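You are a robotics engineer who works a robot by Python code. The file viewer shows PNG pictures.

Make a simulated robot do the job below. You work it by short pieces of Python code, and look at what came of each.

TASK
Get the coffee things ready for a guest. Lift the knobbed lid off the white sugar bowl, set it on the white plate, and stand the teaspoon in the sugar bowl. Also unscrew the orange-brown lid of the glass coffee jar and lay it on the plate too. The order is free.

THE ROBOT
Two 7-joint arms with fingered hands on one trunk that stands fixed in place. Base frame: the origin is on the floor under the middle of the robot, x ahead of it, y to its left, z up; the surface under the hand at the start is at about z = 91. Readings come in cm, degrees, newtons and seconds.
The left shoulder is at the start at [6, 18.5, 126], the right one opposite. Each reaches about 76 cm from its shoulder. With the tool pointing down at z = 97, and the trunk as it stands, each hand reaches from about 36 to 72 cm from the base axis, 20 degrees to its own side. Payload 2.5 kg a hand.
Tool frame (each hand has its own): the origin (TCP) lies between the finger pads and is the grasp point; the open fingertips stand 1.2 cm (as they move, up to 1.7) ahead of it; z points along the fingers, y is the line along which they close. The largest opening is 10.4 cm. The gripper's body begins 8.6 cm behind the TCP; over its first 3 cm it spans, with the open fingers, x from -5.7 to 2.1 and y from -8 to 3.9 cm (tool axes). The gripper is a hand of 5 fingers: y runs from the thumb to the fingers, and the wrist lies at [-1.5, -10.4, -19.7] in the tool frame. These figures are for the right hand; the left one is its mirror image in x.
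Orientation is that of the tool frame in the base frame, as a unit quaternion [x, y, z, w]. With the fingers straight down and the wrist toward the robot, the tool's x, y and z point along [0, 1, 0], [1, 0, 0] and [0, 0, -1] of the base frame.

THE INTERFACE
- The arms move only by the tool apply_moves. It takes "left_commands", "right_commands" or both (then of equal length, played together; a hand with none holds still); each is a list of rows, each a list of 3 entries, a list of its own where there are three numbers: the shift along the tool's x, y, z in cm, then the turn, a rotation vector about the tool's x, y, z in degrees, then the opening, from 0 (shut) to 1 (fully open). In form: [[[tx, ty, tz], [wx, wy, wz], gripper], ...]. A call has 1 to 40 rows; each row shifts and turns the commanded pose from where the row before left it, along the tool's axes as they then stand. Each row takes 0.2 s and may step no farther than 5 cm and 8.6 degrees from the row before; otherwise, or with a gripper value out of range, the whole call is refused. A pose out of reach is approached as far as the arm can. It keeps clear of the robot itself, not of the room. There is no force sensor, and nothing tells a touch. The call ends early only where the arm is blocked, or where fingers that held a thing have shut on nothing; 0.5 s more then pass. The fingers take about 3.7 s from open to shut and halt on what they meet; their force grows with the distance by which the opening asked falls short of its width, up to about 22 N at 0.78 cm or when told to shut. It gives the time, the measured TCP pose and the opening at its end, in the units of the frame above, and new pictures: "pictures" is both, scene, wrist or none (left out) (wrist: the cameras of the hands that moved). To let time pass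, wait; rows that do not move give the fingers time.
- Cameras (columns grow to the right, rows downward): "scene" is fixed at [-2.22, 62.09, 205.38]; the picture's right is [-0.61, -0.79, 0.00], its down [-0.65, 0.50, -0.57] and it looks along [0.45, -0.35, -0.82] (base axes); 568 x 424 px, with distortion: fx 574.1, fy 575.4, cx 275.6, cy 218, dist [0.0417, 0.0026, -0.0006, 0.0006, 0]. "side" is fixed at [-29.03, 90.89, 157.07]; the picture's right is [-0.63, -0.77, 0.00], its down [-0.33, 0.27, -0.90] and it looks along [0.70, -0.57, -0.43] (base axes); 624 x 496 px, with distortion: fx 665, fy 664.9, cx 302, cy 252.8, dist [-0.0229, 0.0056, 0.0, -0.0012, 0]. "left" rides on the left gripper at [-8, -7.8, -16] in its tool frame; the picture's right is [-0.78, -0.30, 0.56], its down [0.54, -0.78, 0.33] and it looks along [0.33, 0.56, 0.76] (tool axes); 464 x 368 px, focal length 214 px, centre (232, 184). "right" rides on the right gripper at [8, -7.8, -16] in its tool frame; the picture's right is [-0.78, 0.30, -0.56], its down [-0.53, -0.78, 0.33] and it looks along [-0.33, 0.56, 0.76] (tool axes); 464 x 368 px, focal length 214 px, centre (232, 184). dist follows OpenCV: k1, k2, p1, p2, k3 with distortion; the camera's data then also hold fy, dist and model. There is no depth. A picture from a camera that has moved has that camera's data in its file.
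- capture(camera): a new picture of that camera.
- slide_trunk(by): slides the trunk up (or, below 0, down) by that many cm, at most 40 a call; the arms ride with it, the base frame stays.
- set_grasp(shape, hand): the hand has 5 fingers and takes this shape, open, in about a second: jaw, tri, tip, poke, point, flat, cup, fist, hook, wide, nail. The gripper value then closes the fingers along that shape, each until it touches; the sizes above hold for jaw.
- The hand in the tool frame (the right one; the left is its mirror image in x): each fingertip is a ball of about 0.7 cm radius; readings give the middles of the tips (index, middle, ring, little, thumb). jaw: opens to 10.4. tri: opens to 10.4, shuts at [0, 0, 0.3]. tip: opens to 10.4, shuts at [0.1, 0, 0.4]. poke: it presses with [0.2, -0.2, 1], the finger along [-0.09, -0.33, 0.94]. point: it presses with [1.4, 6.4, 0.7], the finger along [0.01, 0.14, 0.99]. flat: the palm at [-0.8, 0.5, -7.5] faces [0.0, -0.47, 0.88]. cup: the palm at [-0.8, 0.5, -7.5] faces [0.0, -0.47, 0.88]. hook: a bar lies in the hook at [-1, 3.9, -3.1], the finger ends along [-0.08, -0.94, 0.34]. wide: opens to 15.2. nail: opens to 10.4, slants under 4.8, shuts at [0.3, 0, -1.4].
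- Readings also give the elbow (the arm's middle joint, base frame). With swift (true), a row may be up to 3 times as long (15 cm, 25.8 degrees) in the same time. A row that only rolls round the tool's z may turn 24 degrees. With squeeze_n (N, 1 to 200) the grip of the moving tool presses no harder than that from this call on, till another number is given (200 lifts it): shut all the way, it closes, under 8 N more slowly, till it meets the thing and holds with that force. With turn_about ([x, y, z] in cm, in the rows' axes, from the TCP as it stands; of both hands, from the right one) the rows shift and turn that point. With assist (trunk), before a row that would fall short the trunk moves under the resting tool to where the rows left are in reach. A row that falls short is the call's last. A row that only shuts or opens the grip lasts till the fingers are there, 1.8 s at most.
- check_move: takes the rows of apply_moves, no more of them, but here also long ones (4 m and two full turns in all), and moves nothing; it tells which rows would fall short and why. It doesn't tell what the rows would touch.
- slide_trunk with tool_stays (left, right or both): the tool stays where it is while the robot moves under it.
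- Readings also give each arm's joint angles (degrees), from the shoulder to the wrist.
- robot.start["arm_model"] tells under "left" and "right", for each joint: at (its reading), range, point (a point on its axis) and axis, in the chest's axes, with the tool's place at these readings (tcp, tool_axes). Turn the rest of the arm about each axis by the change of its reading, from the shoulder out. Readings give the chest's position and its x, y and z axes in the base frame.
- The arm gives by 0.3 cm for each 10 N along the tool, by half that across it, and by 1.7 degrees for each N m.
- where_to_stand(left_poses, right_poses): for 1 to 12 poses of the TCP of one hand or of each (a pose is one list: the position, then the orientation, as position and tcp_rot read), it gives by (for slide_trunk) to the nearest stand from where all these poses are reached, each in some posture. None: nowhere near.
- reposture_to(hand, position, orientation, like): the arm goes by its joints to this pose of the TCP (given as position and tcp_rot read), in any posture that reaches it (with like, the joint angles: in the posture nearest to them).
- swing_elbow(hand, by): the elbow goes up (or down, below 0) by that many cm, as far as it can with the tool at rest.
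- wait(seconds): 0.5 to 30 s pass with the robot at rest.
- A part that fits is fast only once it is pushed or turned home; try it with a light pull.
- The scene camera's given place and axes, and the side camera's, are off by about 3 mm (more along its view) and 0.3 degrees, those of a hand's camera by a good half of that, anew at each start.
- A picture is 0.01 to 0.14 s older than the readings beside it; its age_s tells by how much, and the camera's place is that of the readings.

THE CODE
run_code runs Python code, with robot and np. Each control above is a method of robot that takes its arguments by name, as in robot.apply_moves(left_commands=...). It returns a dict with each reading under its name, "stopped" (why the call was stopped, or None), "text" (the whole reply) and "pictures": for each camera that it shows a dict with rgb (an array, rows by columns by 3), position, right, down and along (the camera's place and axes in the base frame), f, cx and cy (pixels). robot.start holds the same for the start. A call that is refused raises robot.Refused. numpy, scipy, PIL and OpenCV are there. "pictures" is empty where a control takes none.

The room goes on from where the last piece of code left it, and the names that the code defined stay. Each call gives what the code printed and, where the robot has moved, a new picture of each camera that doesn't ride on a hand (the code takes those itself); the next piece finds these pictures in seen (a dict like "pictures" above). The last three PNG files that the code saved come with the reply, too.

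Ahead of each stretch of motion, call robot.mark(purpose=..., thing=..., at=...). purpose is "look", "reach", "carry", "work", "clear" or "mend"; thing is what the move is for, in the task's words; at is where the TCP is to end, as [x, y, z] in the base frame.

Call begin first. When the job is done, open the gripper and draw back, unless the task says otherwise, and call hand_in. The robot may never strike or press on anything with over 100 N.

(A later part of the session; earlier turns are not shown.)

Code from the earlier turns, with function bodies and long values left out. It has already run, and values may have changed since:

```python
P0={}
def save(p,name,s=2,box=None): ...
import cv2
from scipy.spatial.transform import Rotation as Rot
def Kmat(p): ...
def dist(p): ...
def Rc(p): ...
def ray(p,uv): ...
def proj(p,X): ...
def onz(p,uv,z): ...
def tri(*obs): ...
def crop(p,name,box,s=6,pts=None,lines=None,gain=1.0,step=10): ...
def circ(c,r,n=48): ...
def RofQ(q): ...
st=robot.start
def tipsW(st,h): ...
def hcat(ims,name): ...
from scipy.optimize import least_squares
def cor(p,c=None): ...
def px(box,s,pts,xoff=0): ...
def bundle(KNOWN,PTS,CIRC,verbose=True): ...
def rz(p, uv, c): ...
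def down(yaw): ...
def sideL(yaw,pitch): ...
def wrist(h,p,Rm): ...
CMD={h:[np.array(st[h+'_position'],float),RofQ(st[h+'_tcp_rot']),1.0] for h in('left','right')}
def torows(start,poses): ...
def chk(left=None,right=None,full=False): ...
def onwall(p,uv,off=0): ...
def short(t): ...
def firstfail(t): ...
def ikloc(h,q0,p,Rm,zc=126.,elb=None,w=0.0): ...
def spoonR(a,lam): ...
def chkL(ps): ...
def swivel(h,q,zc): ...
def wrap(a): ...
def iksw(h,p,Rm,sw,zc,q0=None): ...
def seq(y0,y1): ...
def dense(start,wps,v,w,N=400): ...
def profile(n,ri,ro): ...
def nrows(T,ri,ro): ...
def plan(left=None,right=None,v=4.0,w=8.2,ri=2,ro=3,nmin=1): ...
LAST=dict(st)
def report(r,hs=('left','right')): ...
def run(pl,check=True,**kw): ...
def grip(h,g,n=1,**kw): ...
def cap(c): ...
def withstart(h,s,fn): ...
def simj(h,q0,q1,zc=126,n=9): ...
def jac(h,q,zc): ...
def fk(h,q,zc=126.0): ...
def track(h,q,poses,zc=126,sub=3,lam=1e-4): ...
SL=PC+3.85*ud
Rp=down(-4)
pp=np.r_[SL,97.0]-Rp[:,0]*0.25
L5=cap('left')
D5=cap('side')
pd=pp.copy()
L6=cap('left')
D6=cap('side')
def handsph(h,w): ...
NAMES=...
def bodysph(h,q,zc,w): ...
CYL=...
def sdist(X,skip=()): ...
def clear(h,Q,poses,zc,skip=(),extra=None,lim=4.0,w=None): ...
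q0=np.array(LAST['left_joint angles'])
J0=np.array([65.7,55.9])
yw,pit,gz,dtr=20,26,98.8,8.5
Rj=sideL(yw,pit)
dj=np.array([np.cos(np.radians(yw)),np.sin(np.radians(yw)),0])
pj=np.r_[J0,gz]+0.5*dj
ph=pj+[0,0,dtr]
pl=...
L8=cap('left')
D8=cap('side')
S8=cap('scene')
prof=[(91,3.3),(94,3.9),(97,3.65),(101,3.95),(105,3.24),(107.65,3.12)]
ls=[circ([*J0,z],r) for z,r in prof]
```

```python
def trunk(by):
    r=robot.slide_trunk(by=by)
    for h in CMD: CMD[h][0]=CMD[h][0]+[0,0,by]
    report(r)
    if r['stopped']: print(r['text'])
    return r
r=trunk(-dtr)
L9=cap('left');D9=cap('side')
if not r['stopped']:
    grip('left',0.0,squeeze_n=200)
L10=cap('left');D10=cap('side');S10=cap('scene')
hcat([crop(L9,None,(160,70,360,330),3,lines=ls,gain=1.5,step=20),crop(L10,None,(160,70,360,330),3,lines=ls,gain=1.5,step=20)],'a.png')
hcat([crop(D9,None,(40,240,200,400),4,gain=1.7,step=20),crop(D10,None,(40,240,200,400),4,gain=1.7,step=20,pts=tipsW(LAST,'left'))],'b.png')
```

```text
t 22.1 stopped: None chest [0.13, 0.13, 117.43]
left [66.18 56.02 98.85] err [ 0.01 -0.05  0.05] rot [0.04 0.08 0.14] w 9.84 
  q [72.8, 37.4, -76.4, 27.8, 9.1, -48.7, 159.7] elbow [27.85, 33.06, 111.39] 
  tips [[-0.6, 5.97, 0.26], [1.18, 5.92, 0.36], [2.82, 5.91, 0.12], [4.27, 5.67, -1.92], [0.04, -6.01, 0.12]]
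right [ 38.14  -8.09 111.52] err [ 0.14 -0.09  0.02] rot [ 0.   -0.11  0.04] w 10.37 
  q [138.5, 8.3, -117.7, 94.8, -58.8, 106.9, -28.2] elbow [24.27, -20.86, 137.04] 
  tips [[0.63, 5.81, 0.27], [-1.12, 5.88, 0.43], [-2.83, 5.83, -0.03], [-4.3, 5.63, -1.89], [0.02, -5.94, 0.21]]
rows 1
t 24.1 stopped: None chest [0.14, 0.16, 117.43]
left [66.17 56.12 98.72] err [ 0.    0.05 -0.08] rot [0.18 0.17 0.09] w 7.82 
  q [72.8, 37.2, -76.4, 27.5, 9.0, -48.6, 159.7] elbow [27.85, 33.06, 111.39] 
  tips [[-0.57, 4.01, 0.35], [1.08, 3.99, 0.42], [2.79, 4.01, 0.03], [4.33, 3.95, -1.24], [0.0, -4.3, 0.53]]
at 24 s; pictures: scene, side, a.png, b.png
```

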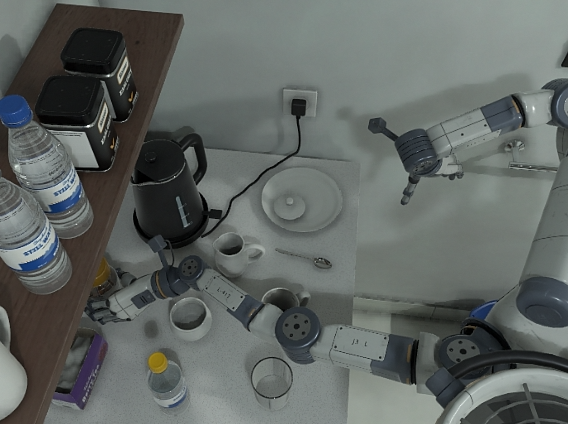

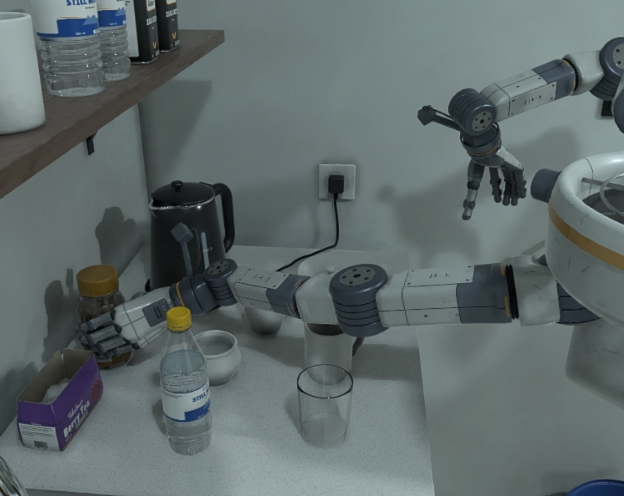

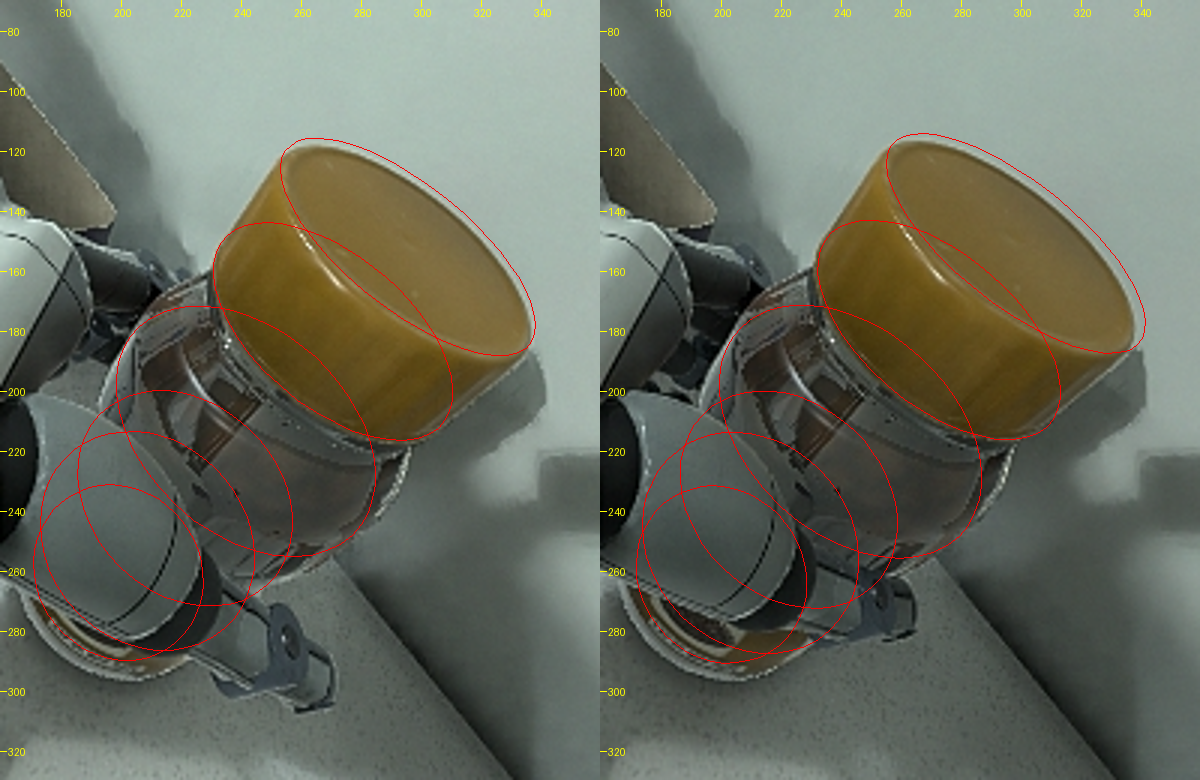

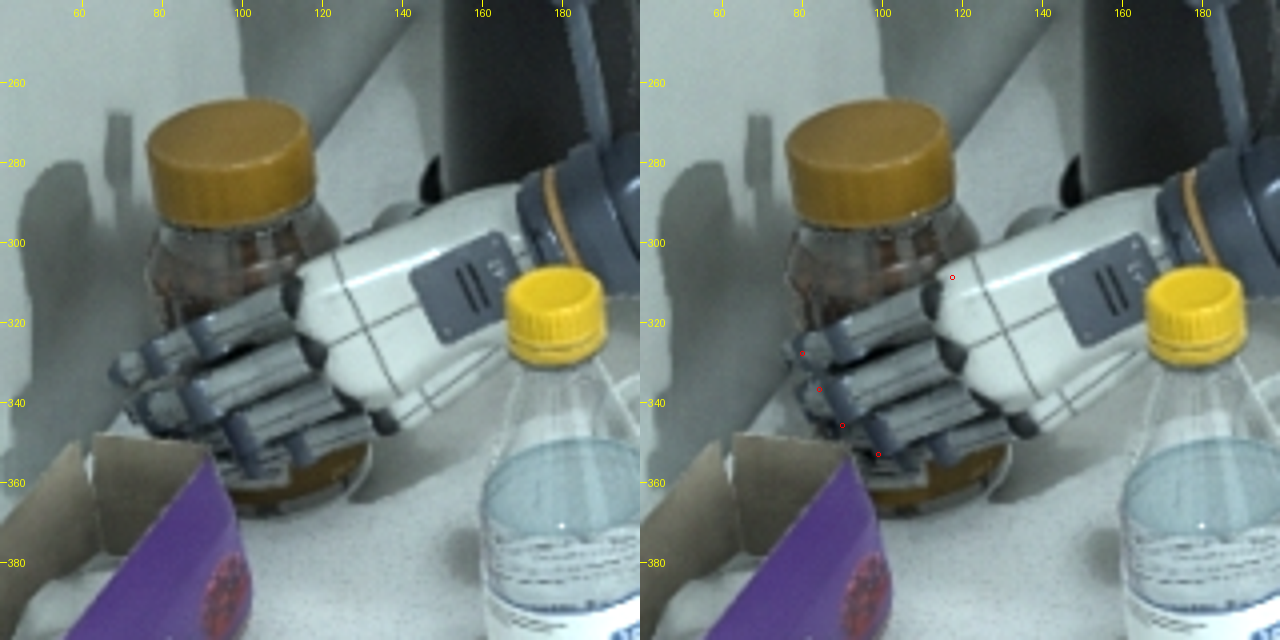

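```python
robot.mark(purpose='carry',thing='glass coffee jar',at=[44,4,102])
r=trunk(13)
L11=cap('left');D11=cap('side')
hcat([crop(L10,None,(160,70,360,330),3,gain=1.5,step=20),crop(L11,None,(160,70,360,330),3,gain=1.5,step=20)],'a.png')
for P in [(46,5,109.5),(44,4,109.5),(44,4,114.5),(43,2,109.5),(43,2,114.5),(41,2,114.5),(41,0,114.5)]:
    ys=list(range(-90,-316,-15))+list(range(-300,76,30))
    f=firstfail(chk(right=[(P,down(y),1) for y in ys]));print(P,f and ys[f[0]-1],f)
```

```text
t 26.3 stopped: None chest [0.05, 0.04, 130.54]
left [ 66.25  56.04 111.4 ] err [ 0.08 -0.03 -0.4 ] rot [-0.07  0.12  0.06] w 7.69 
  q [72.4, 37.4, -76.0, 28.0, 8.6, -48.8, 160.0] elbow [27.85, 33.59, 124.03] 
  tips [[-0.57, 4.01, 0.35], [1.25, 3.75, 0.39], [2.74, 3.6, 0.05], [4.33, 3.95, -1.24], [0.03, -4.53, 0.55]]
right [ 38.17  -7.94 124.54] err [0.17 0.06 0.04] rot [-0.11 -0.12  0.04] w 10.37 
  q [138.1, 8.3, -117.6, 95.0, -59.0, 106.9, -28.0] elbow [24.44, -20.66, 150.02] 
  tips [[0.63, 5.81, 0.27], [-1.12, 5.88, 0.43], [-2.83, 5.83, -0.03], [-4.3, 5.63, -1.89], [0.02, -5.94, 0.21]]
(46, 5, 109.5) -105 (2, 'joint 2, 6 at its end (1 is at the shoulder)', '0.2', '14.0')
(44, 4, 109.5) -120 (3, 'joint 2, 6 at its end (1 is at the shoulder)', '0.2', '12.0')
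(44, 4, 114.5) -105 (2, "the arm would meet the robot's body", '0.0', '4.0')
(43, 2, 109.5) -315 (16, 'joint 3, 7 at its end (1 is at the shoulder)', '0.1', '12.0')
(43, 2, 114.5) -135 (4, "the arm would meet the robot's body", '0.0', '14.0')
(41, 2, 114.5) -315 (16, 'joint 3, 7 at its end (1 is at the shoulder)', '0.2', '8.0')
(41, 0, 114.5) -315 (16, 'joint 3, 7 at its end (1 is at the shoulder)', '0.2', '9.0')
at 26 s; pictures: scene, side, a.png
```

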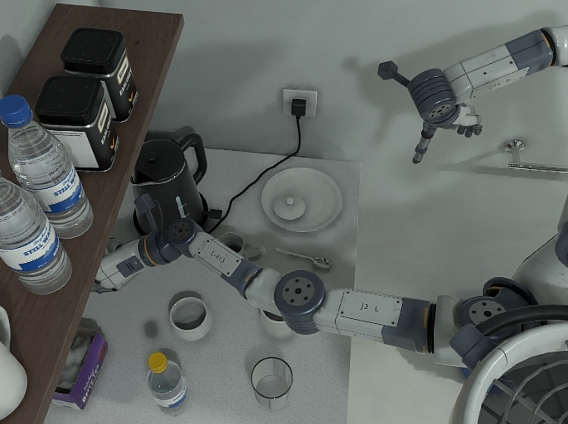

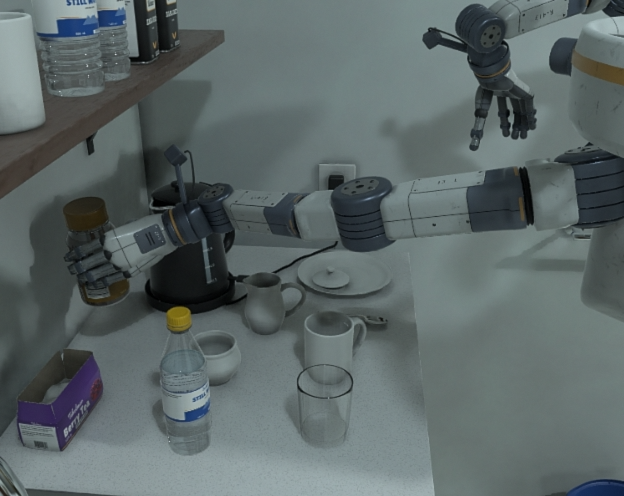

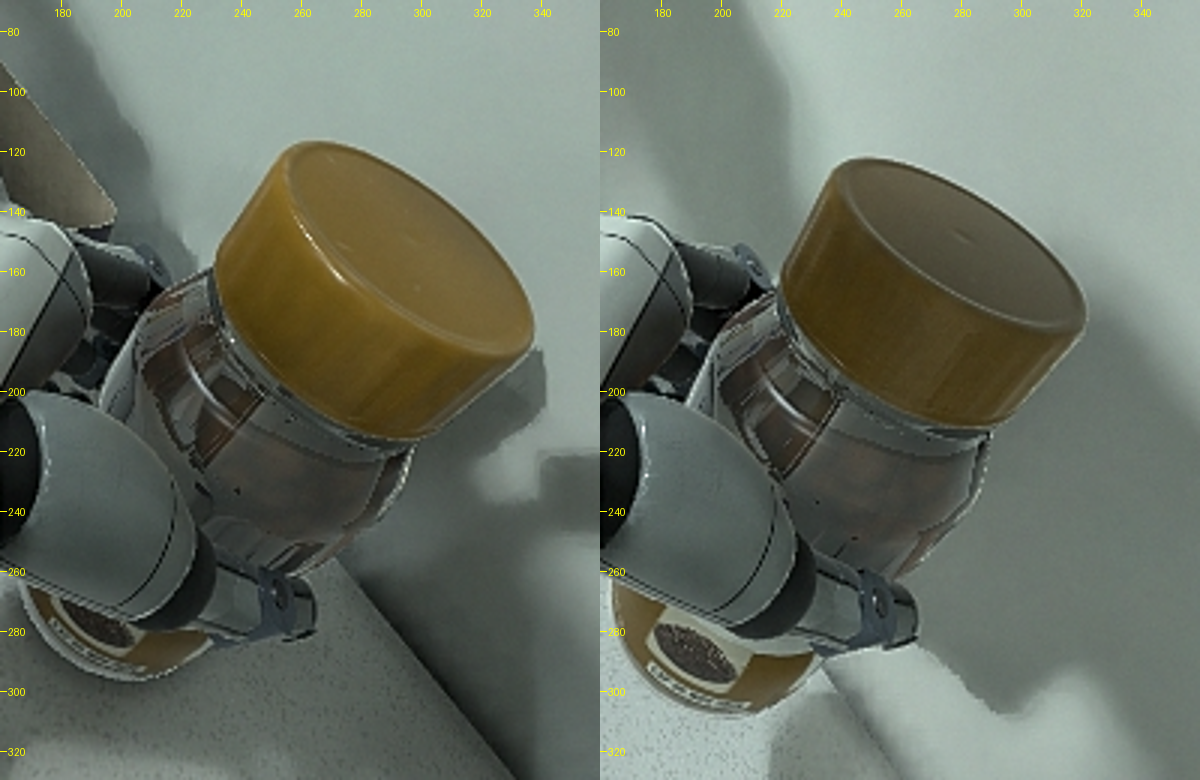

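```python
def lidmask(p,roi=None,th=0.16):
    a=cv2.GaussianBlur(np.asarray(p['rgb']).astype(np.float32),(0,0),0.7)
    s=(a[...,0]-a[...,2])/(a[...,0]+a[...,2]+8)
    m=((s>th)&(a[...,1]>a[...,2])).astype(np.uint8)
    if roi is not None:
        mm=np.zeros_like(m);mm[roi[1]:roi[3],roi[0]:roi[2]]=1;m*=mm
    m=cv2.morphologyEx(m,cv2.MORPH_OPEN,np.ones((3,3),np.uint8));n,lab,stt,_=cv2.connectedComponentsWithStats(m)
    return (lab==1+stt[1:,4].argmax()).astype(np.uint8)
hcat([crop(L10,None,(155,105,345,320),4,gain=1.5),crop(L11,None,(155,105,345,320),4,gain=1.8)],'a.png')
crop(D11,'b.png',(50,185,150,320),8,gain=1.9)
```

```text
at 26 s; pictures: a.png, b.png
```

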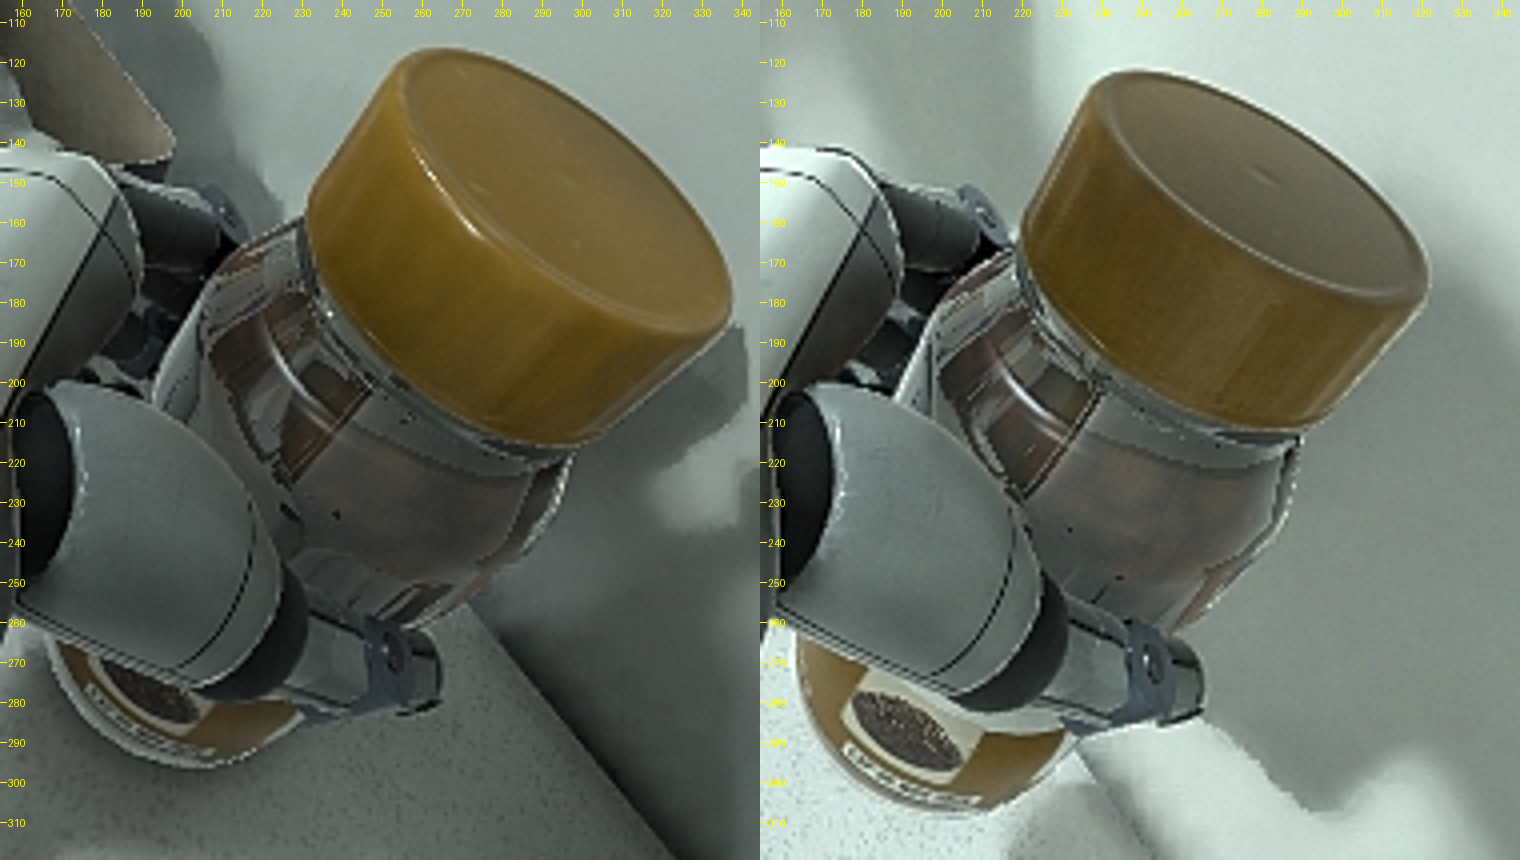

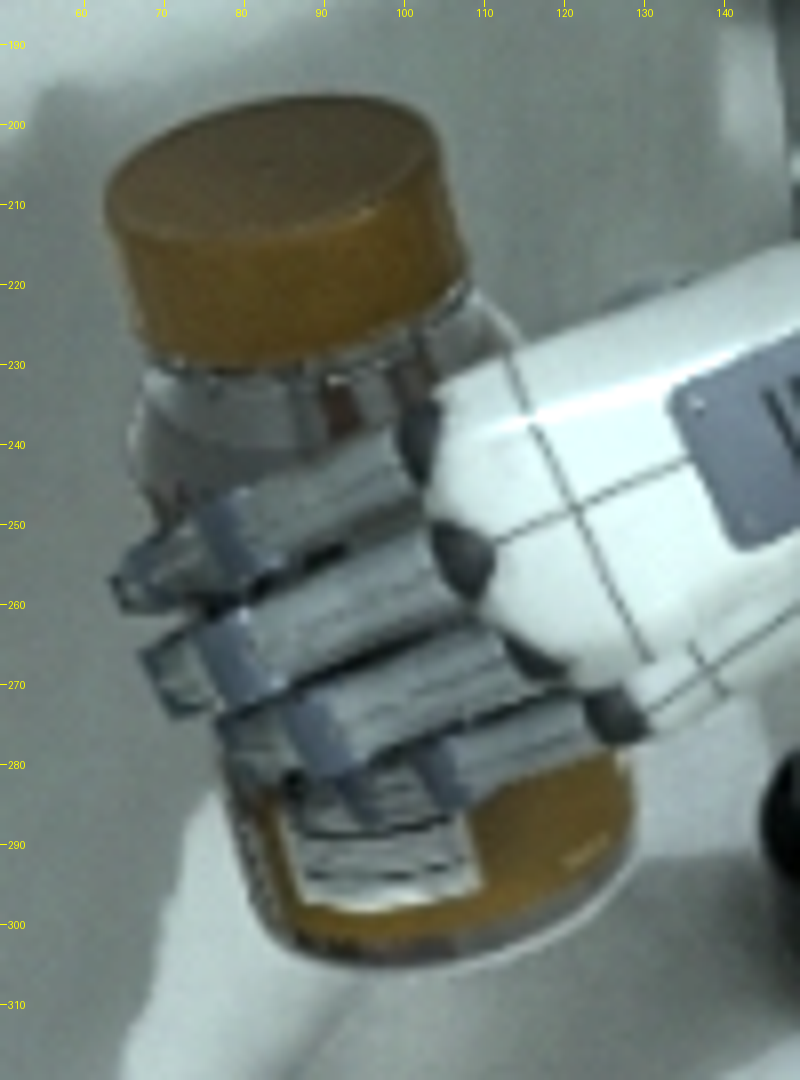

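```python
# parts as rounded cylinders about the axis; origin = middle of the lid's top; h negative downward
SH={'lid':[3.2,0,-2.6,0.15],'up':[4.0,-4.9,-8.0,0.8],'base':[3.95,-13,-16.5,0.7]}
def sil(p,uvs,c,a,sh):
    r,h1,h0,e=sh;uvs=np.array(uvs,float)
    n=cv2.undistortPoints(uvs[:,None,:],Kmat(p),dist(p))[:,0];d=np.c_[n,np.ones(len(n))]@Rc(p);d/=np.linalg.norm(d,axis=1)[:,None]
    o=np.array(p['position'])-c;t0=-(d@(o-a*(h0+h1)/2));lo,hi=t0-8,t0+8
    def f(t):
        X=o+d*t[:,None];h=X@a;rr=np.linalg.norm(X-h[:,None]*a,axis=1)
        u=rr-(r-e);v=np.abs(h-(h0+h1)/2)-((h1-h0)/2-e)
        return np.hypot(np.maximum(u,0),np.maximum(v,0))+np.minimum(np.maximum(u,v),0)-e
    for _ in range(45):
        m1=lo+(hi-lo)/3;m2=hi-(hi-lo)/3;k=f(m1)<f(m2);hi=np.where(k,m2,hi);lo=np.where(k,lo,m1)
    return f((lo+hi)/2)*p['f']/t0
def axis(x): a=np.array([x[0],x[1],1.]);return a/np.linalg.norm(a)
def fitjar(obs,c0,a0=(0,0),verbose=True):
    def f(x): return np.concatenate([w*sil(p,uv,x[:3],axis(x[3:]),SH[k]) for p,k,uv,w in obs])
    s=least_squares(f,np.r_[c0,a0],diff_step=1e-5,x_scale=[1,1,1,.1,.1],loss='soft_l1',jac=lambda x:np.array([(f(x+e)-f(x-e))/2e-3 for e in np.eye(5)*1e-3]).T)
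    if verbose: print('top',s.x[:3].round(2),'tilt deg',np.degrees(s.x[3:]).round(1),'rms',np.sqrt(np.mean(s.fun**2)).round(2))
    return s.x[:3],axis(s.x[3:])
b=(155,105)
o10={'lid':px(b,4,[(308,205),(340,147),(385,78),(410,54),(445,47),(520,68),(600,115),(680,187),(720,245),(734,295),(722,332),(660,388),(600,432),(560,444),(480,425),(400,372),(335,298),(308,240)]),
 'up':px(b,4,[(205,285),(175,345),(560,500),(525,550),(470,600)]),'base':px(b,4,[(46,655),(75,715),(130,753),(200,768),(260,752)])}
o11={'lid':px(b,4,[(1022,222),(1050,163),(1085,98),(1110,76),(1145,69),(1220,85),(1300,122),(1380,183),(1415,232),(1428,275),(1418,312),(1370,370),(1325,418),(1275,430),(1200,412),(1120,367),(1055,305),(1024,252)],760),
 'up':px(b,4,[(935,315),(910,365),(1290,510),(1255,565),(1215,612)],760),'base':px(b,4,[(795,660),(815,735),(870,790),(950,816),(1015,800)],760)}
d11={'lid':px((50,185),8,[(104,205),(135,150),(220,108),(320,94),(400,106),(438,145),(455,210),(468,270),(420,322),(330,356),(230,370),(155,352),(125,280)]),'base':px((50,185),8,[(235,860),(275,945),(390,970),(520,945),(610,895),(636,820)])}
# calibrate shape on the upright jar
def fcal(x):
    c=x[:3];a=np.array([0,0,1.]);sh={'lid':[3.2,0,x[3],.15],'up':[x[4],-4.9,-8,.8],'base':[x[5],-13,91-c[2],.7]}
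    return np.concatenate([sil(L10,o10[k],c,a,sh[k]) for k in o10])
s=least_squares(fcal,[65.7,55.9,107.5,-2.6,4,3.95],diff_step=1e-4);print(s.x.round(2),np.sqrt(np.mean(s.fun**2)))
SH['lid'][2]=s.x[3];SH['up'][0]=s.x[4];SH['base'][0]=s.x[5];SH['base'][2]=91-s.x[2];JT0=s.x[:3].copy()
c11,a11=fitjar([(L11,k,o11[k],1) for k in o11],[65.7,56,120])
c11b,a11b=fitjar([(L11,k,o11[k],1) for k in o11]+[(D11,k,d11[k],.7) for k in d11],[65.7,56,120])
pm,Rm=np.array(LAST['left_position']),RofQ(LAST['left_tcp_rot'])
cT,aT=Rm.T@(c11-pm),Rm.T@a11;print('in tool',cT.round(2),aT.round(3),'was',(Rj.T@(JT0-[66.17,56.12,98.72])).round(2),Rj.T@[0,0,1])
```

```text
[ 65.65  55.91 107.47  -2.62   3.99   4.09] 0.46361177358101624
top [ 65.01  56.5  119.62] tilt deg [-2.9  5.8] rms 0.64
top [ 65.01  56.51 119.62] tilt deg [-3.   5.9] rms 0.58
in tool [-6.93  0.86 -4.53] [-0.886  0.111 -0.45 ] was [-7.62 -0.02 -4.34] [-0.89879405  0.         -0.43837115]
at 26 s; pictures: none, as the robot has not moved
```

```python
def Rz(d): return Rot.from_euler('z',d,degrees=True).as_matrix()
def upright(Rm,aT):
    a=Rm@aT;v=np.cross(a,[0,0,1.]);s=np.linalg.norm(v)
    return Rot.from_rotvec(v/max(s,1e-9)*np.arcsin(s)).as_matrix()@Rm
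Ru=upright(Rj,aT)
def jarpose(top,dyaw,g=0): Rm=Rz(dyaw)@Ru;return (np.array(top,float)-Rm@cT+[0,0,.25],Rm,g)
U=np.array([41.5,0.5,111.5])
jarS=np.array([[*(cT-aT*h),r] for h,r in[(2,3.6),(6,4.1),(10,4.1),(13.5,4.5)]])
qL=np.array(LAST['left_joint angles']);qR=np.array(LAST['right_joint angles']);zc=130.5
pl=plan(left=[jarpose([59,36,121.5],-33),jarpose([48,13,117],-75),jarpose(U,-100)],right=[([37,-7,120],down(-160),.95),([38,-4,117.5],down(-230),.9),([*U[:2],114.6],down(-292),.86)],ri=3,ro=4)
QL=track('left',qL,pl['left'],zc);QR=track('right',qR,pl['right'],zc)
print(len(QL),QL[-1].round(0),QR[-1].round(0),firstfail(chk(**pl)))
print(clear('left',QL,pl['left'],zc,skip=('jar','jarlid'),extra=jarS,w=7.7));print(clear('right',QR,pl['right'],zc,lim=8))
def mutual(QL,QR,zc,wr=9,withjar=True):
    out=[]
    for a,b in zip(QL,QR):
        A=bodysph('left',a,zc,7.7);B=bodysph('right',b,zc,wr);p,Rm,_,_=fk('left',a,zc);nm=NAMES
        if withjar: A=np.vstack([A,np.c_[p+jarS[:,:3]@Rm.T,jarS[:,3]]]);nm=NAMES+['jar']*4
        d=np.linalg.norm(A[:,None,:3]-B[None,:,:3],axis=2)-A[:,None,3]-B[None,:,3];i,j=np.unravel_index(d.argmin(),d.shape);out.append((round(float(d.min()),1),nm[i],NAMES[j]))
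    return out
print(mutual(QL,QR,zc)[-14:])
turn=[(U+[0,0,-1.1],down(y),0) for y in range(-292,61,16)]
QT=track('right',QR[-1],turn,zc,sub=6);print(mutual([QL[-1]]*len(QT),QT,zc,6.4,False))
cL=[pl['left'][i] for i in range(2,len(QL),3)]+[pl['left'][-1]];cR=[pl['right'][i] for i in range(2,len(QL),3)]+[pl['right'][-1]]
print(short(chk(left=cL+[cL[-1]]*len(turn),right=cR+turn)))
print('max tilt',max(np.degrees(np.arccos(min(1,(p[1]@aT)[2]))) for p in pl['left'][8:]))
```

```text
29 [ 49.  53. -93. 120. -35. -34. 163.] [ 143.   12. -147.  108.   12.   19.  114.] None
{'jug': (1.1, 'load', 14), 'jughandle': (1.3, 'load', 16), 'counter': (3.4, 'load', 28)}
{}
[(17.1, 'camera', 'finger'), (15.1, 'camera', 'finger'), (13.2, 'camera', 'finger'), (11.7, 'camera', 'finger'), (10.7, 'camera', 'finger'), (8.1, 'jar', 'finger'), (5.1, 'jar', 'finger'), (2.8, 'jar', 'finger'), (0.9, 'jar', 'finger'), (1.1, 'jar', 'finger'), (2.3, 'jar', 'finger'), (3.2, 'jar', 'thumb'), (2.6, 'jar', 'thumb'), (2.4, 'jar', 'thumb')]
[(1.0, 'palm', 'finger'), (0.6, 'finger', 'finger'), (0.4, 'finger', 'finger'), (0.8, 'palm', 'finger'), (0.5, 'palm', 'finger'), (0.9, 'palm', 'finger'), (1.7, 'thumb', 'finger'), (2.0, 'thumb', 'finger'), (2.3, 'finger', 'thumb'), (1.7, 'finger', 'thumb'), (1.0, 'finger', 'thumb'), (0.7, 'finger', 'thumb'), (1.1, 'finger', 'thumb'), (0.9, 'palm', 'thumb'), (1.2, 'palm', 'thumb'), (2.0, 'palm', 'thumb'), (2.4, 'thumb', 'thumb'), (2.6, 'thumb', 'thumb'), (2.5, 'finger', 'finger'), (2.2, 'finger', 'finger'), (1.4, 'finger', 'finger'), (0.8, 'finger', 'finger'), (3.0, 'flange', 'finger')]
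ok
max tilt 0.7647539232008105
at 26 s; pictures: scene, side
```

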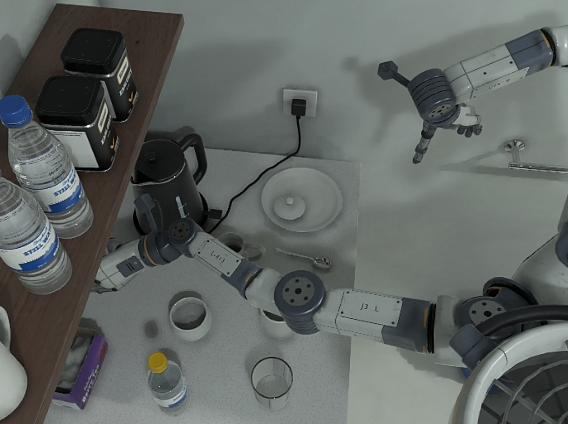

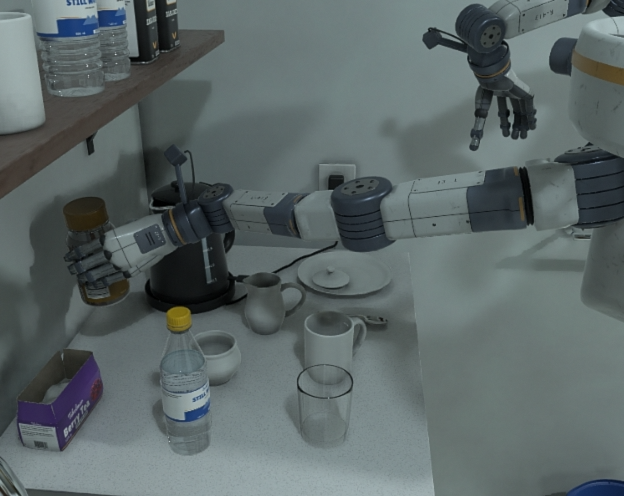

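```python
pl=plan(left=[jarpose([58,33,122.3],-38),jarpose([47.5,12,116.5],-77),jarpose(U,-100)],right=[([37,-8,121],down(-165),.95),([37.5,-5.5,119],down(-240),.9),([*U[:2],115],down(-292),.86)],ri=3,ro=4)
QL=track('left',qL,pl['left'],zc);QR=track('right',qR,pl['right'],zc)
print(clear('left',QL,pl['left'],zc,skip=('jar','jarlid'),extra=jarS,w=7.7));mm=mutual(QL,QR,zc);print(mm[-10:])
if min(m[0] for m in mm)>2:
    r=run(pl)
    L12=cap('left');R12=cap('right');S12=cap('scene');D12=cap('side')
    pm,Rm=np.array(LAST['left_position']),RofQ(LAST['left_tcp_rot']);c=pm+Rm@cT;print(c,Rm@aT)
    ll=[circ(c,3.1),circ(c-[0,0,2.62],3.2)]
    hcat([crop(L11,None,(155,105,345,320),4,gain=1.8),crop(L12,None,(155,105,345,320),4,gain=1.8)],'a.png')
    crop(R12,'b.png',(130,130,340,330),5,gain=1.8,lines=ll,pts=tipsW(LAST,'right'))
```

```text
{'kettle': (3.9, 'load', 7), 'jug': (2.0, 'load', 14), 'jughandle': (1.8, 'load', 16), 'counter': (3.4, 'load', 28)}
[(12.0, 'camera', 'finger'), (10.7, 'camera', 'finger'), (8.0, 'jar', 'finger'), (5.4, 'jar', 'finger'), (3.1, 'jar', 'finger'), (2.1, 'jar', 'finger'), (2.6, 'jar', 'finger'), (3.6, 'jar', 'finger'), (3.1, 'jar', 'thumb'), (2.7, 'jar', 'thumb')]
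rows 29
t 32.3 stopped: None chest [0.02, -0.01, 130.59]
left [ 41.75  -0.24 103.38] err [ 0.03  0.13 -0.09] rot [-0.    0.16 -0.21] w 7.61 
  q [34.9, 52.4, -77.0, 119.9, -28.6, -29.3, 149.5] elbow [16.58, 38.9, 116.07] 
  tips [[-0.57, 4.01, 0.35], [1.03, 3.86, 0.33], [2.74, 3.6, 0.05], [4.33, 3.95, -1.24], [0.1, -4.53, 0.42]]
right [ 41.71   0.5  115.08] err [0.21 0.   0.08] rot [-0.18  0.27  0.1 ] w 8.67 
  q [135.8, 21.8, -139.3, 107.2, -30.1, 22.9, 149.9] elbow [24.95, -27.35, 147.78] 
  tips [[0.61, 5.21, 0.42], [-1.09, 5.2, 0.35], [-2.61, 5.2, 0.0], [-4.35, 5.09, -1.59], [0.11, -5.26, 0.26]]
[ 41.55831486   0.63553521 111.6557377 ] [0.00272934 0.00003759 0.99999627]
at 32 s; pictures: scene, side, a.png, b.png
```

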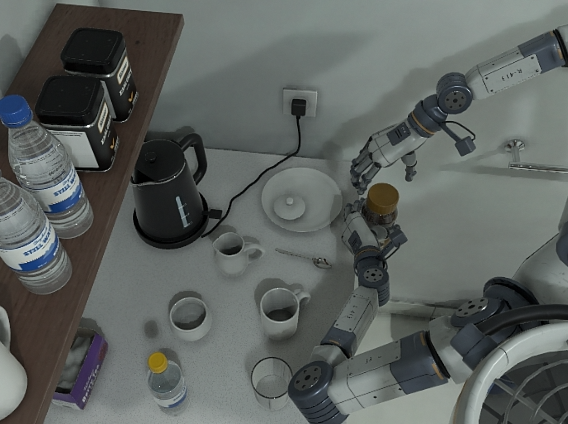

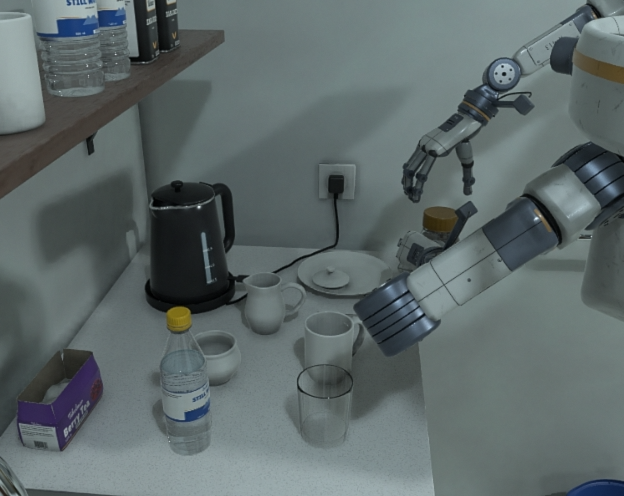

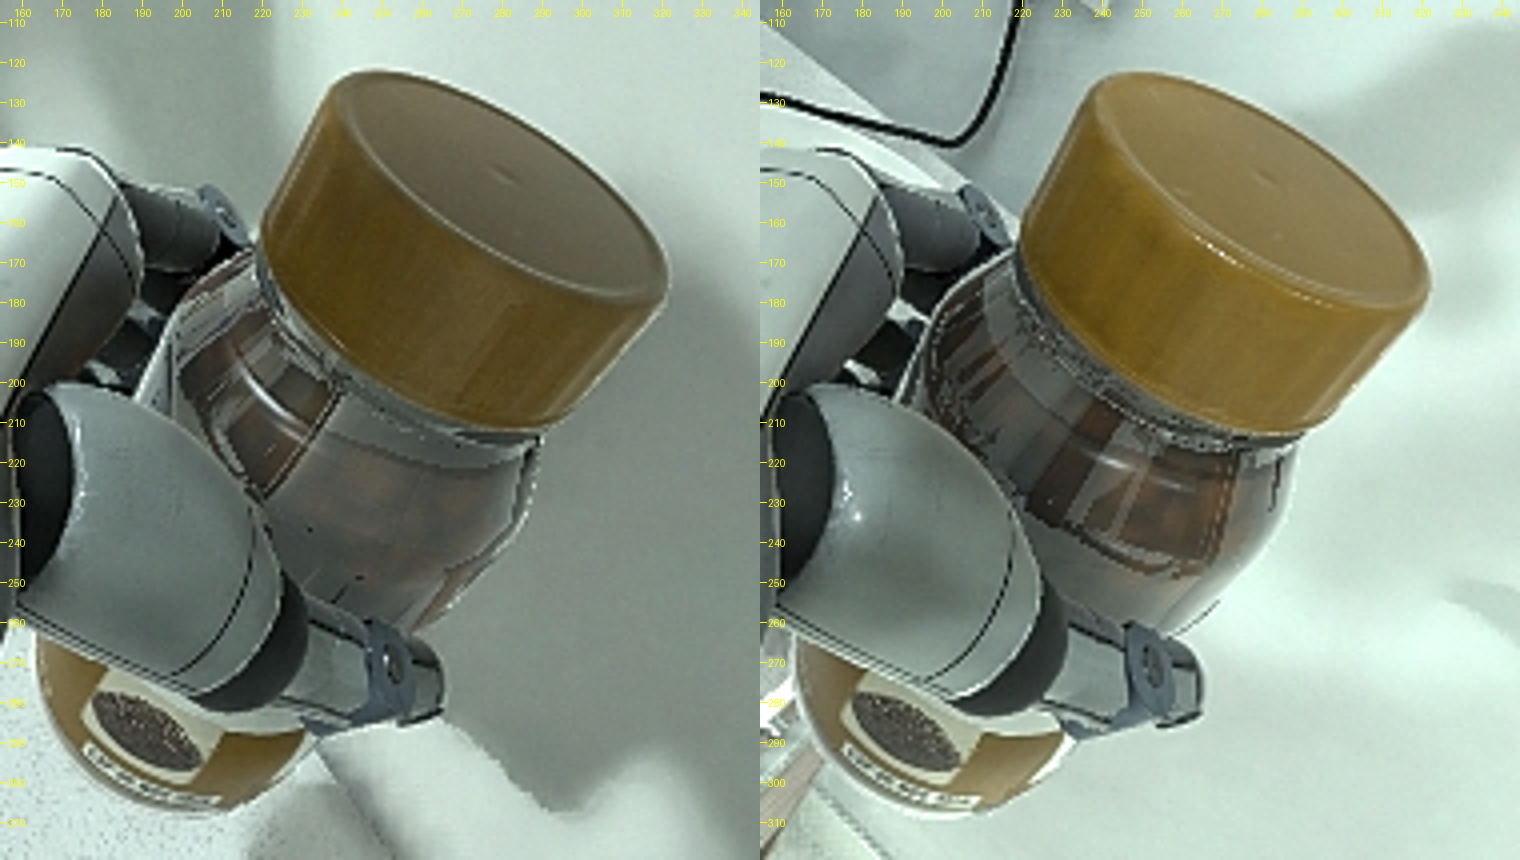

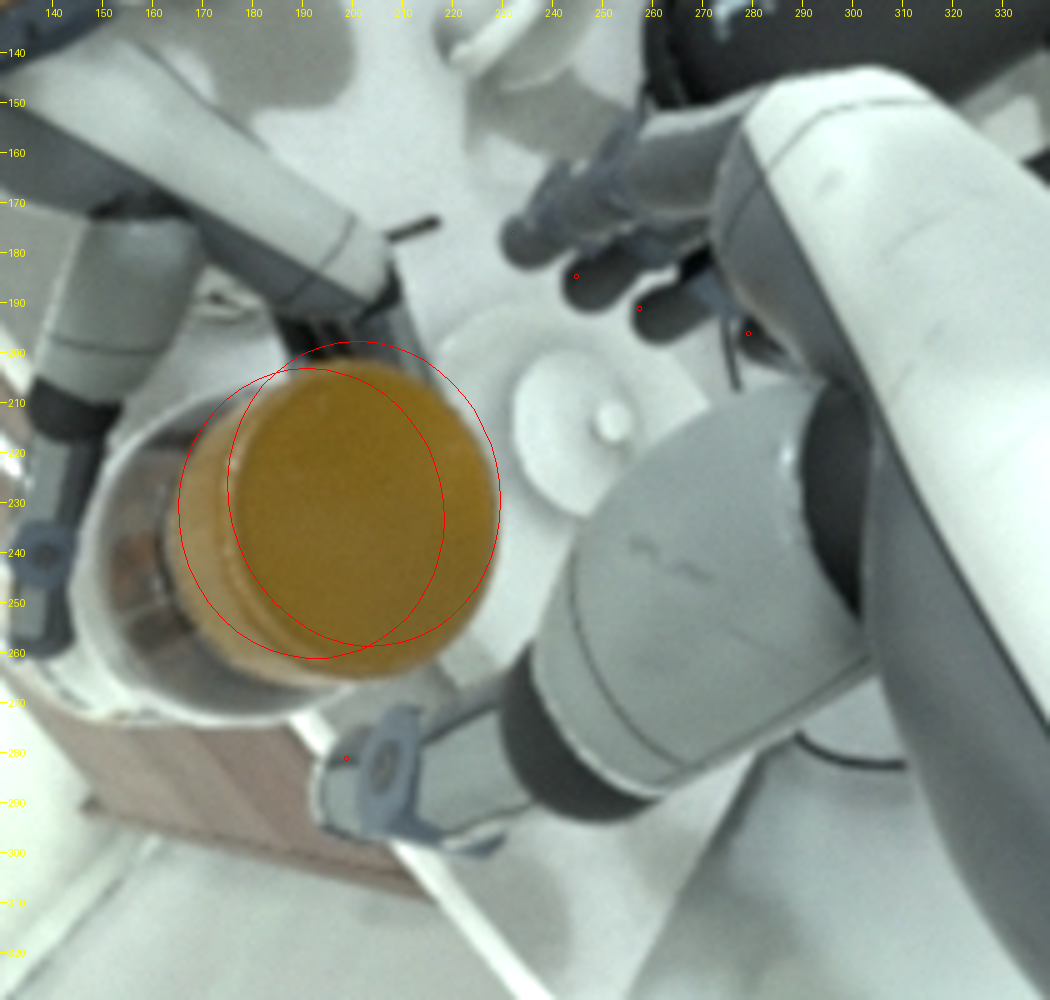

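```python
tp=np.r_[tipsW(LAST,'right'),tipsW(LAST,'left')];ST12=dict(LAST)
hcat([crop(S12,None,(338,140,425,240),9,gain=1.6,lines=ll,pts=tp),crop(D12,None,(395,160,485,260),9,gain=1.8,lines=ll,pts=tp)],'a.png')
crop(L12,'b.png',(200,0,464,230),4,gain=1.5,pts=tp,lines=ll,step=20)
crop(R12,'c.png',(130,160,290,300),7,gain=1.6)
```

```text
at 32 s; pictures: a.png, b.png, c.png
```

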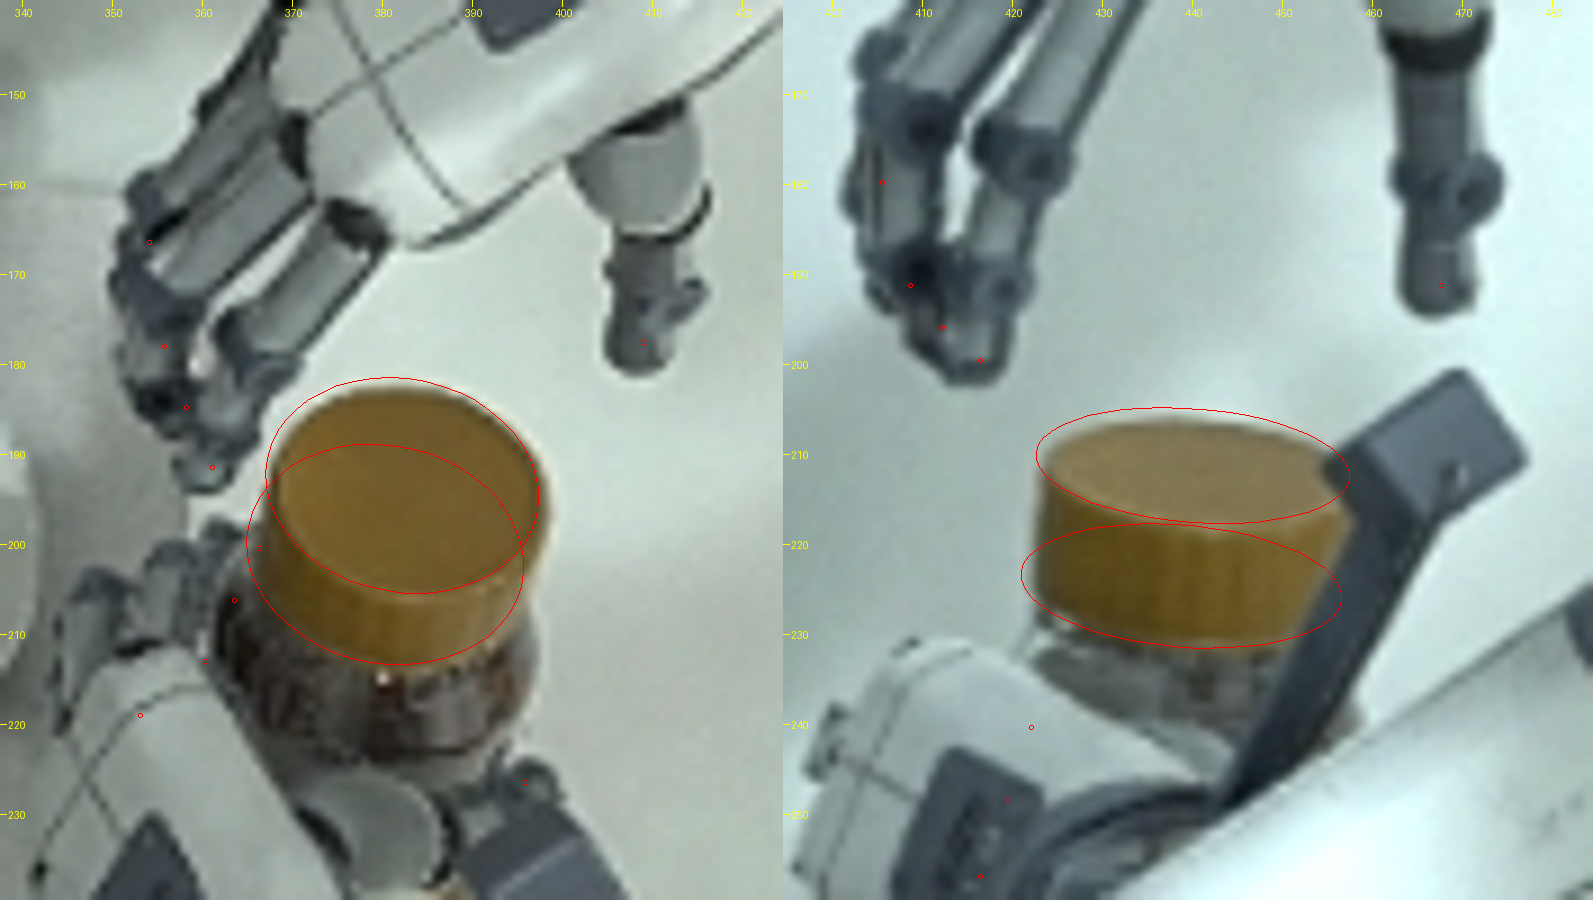

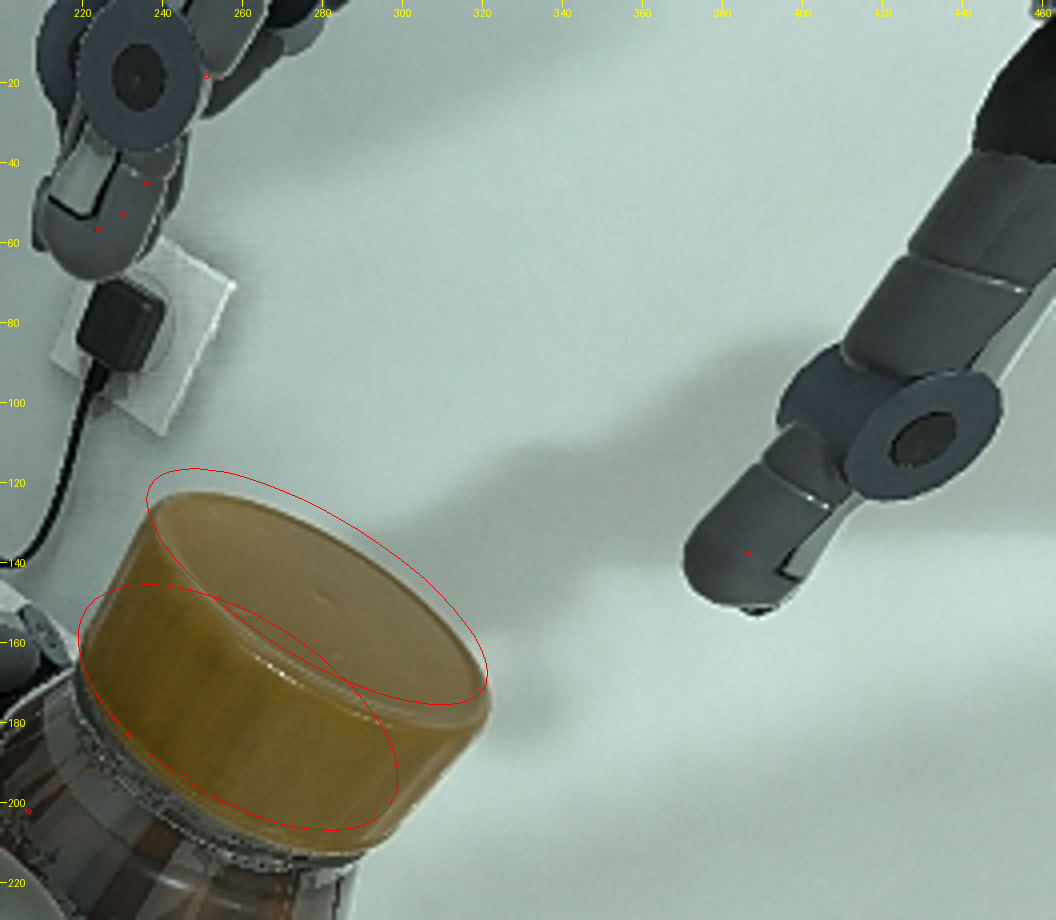

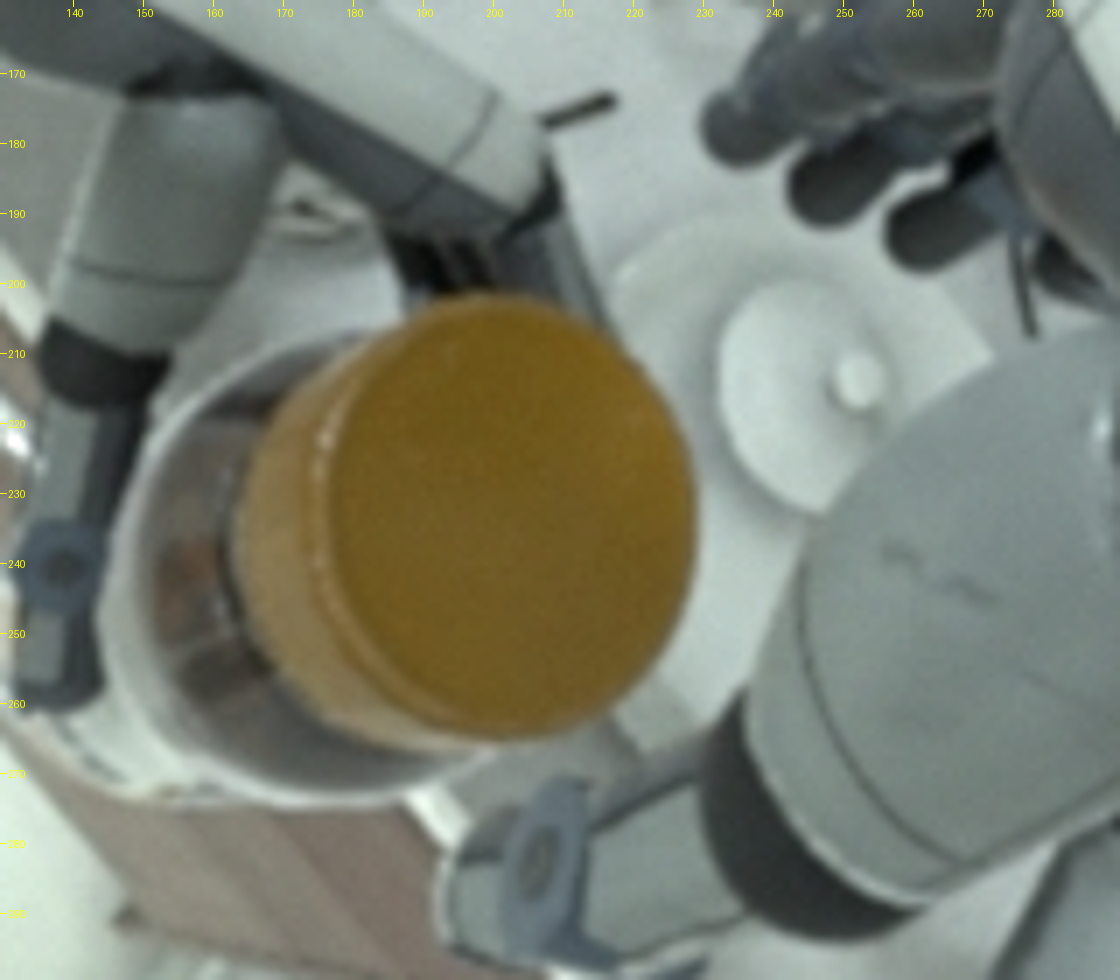

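```python
rr=robot.capture(camera='left');print({k:v for k,v in rr.items() if k not in('pictures','text')})
MNT={}
for h in('left','right'):
    R0=RofQ(st[h+'_tcp_rot']);MNT[h]=(R0.T@(P0[h]['position']-st[h+'_position']),Rc(P0[h])@R0);print(h,MNT[h][0].round(2))
def toolpose(p):
    raw=p.get('raw',p);t,M=MNT[raw['name']];Rm=Rot.from_matrix(Rc(raw).T@M).as_matrix();return raw['position']-Rm@t,Rm
for n,p in[('L10',L10),('L11',L11),('L12',L12),('R12',R12)]: print(n,toolpose(p)[0].round(2))
o12={'lid':px(b,4,[(1022,225),(1050,166),(1086,99),(1111,78),(1146,71),(1220,86),(1300,123),(1380,183),(1417,234),(1431,279),(1420,316),(1372,374),(1327,421),(1277,433),(1200,415),(1120,370),(1055,308),(1024,255)],760),'up':o11['up'],'base':o11['base']}
r12={'lid':px((130,160),7,[(237,545),(255,480),(300,412),(365,338),(430,303),(500,293),(590,320),(665,400),(697,515),(675,625),(610,708),(520,742),(440,750),(345,718),(270,640)]),'up':px((130,160),7,[(100,610),(135,490),(205,400),(350,810)])}
s12={'lid':px((338,140),9,[(270,500),(300,430),(390,385),(480,408),(535,465),(550,515),(535,590),(490,652),(410,674),(320,648),(265,590)])}
d12={'lid':px((395,160),9,[(1040,465),(1090,430),(1180,419),(1280,433),(1036,550),(1040,600),(1110,640),(1210,658)],783)}
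c0=[41.5,.3,111.3]
fitjar([(L12,k,o12[k],1) for k in o12],c0);fitjar([(R12,k,r12[k],1) for k in r12],c0);fitjar([(S12,'lid',s12['lid'],1),(D12,'lid',d12['lid'],1)],c0)
c12,a12=fitjar([(L12,k,o12[k],1) for k in o12]+[(R12,k,r12[k],1) for k in r12]+[(S12,'lid',s12['lid'],1),(D12,'lid',d12['lid'],1)],c0)
print('thumb',tri((L12,(384.5,138.2)),(S12,(408.2,177.8)),(D12,(466.8,191))),tp[4].round(2))
print('index',tri((L12,(222.5,56.5)),(S12,(360.3,190.8)),(D12,(415.4,198.3)),(R12,(235.3,177.3))),tp[0].round(2))
print('knob',tri((R12,(252.2,213.8)),(S8,(289,200.8))))
```

```text
{'stopped': None, 'taken': ''}
left [ -7.9   -7.87 -16.03]
right [  7.86  -7.67 -16.08]
L10 [66.13 56.31 98.71]
L11 [ 66.03  56.25 111.59]
L12 [ 41.69  -0.16 103.43]
R12 [ 41.76   0.3  115.36]
top [ 41.2    0.54 111.48] tilt deg [-0.2 -0.1] rms 0.6
top [ 41.49   0.18 111.65] tilt deg [-0.1  1.5] rms 0.58
top [ 41.25   0.6  111.5 ] tilt deg [-0.1  0. ] rms 0.24
top [ 41.47   0.31 111.34] tilt deg [ 0.5 -0.6] rms 1.24
thumb (array([ 39.72,  -4.23, 114.82]), [0.08, 0.03, 0.08]) [ 39.64  -4.34 114.85]
index (array([ 43.39,   5.54, 114.65]), [0.09, 0.09, 0.11, 0.07]) [ 43.09   5.56 114.64]
knob (array([61.92,  8.67, 94.48]), [0.21, 0.21])
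at 32 s; pictures: none, as the robot has not moved
```

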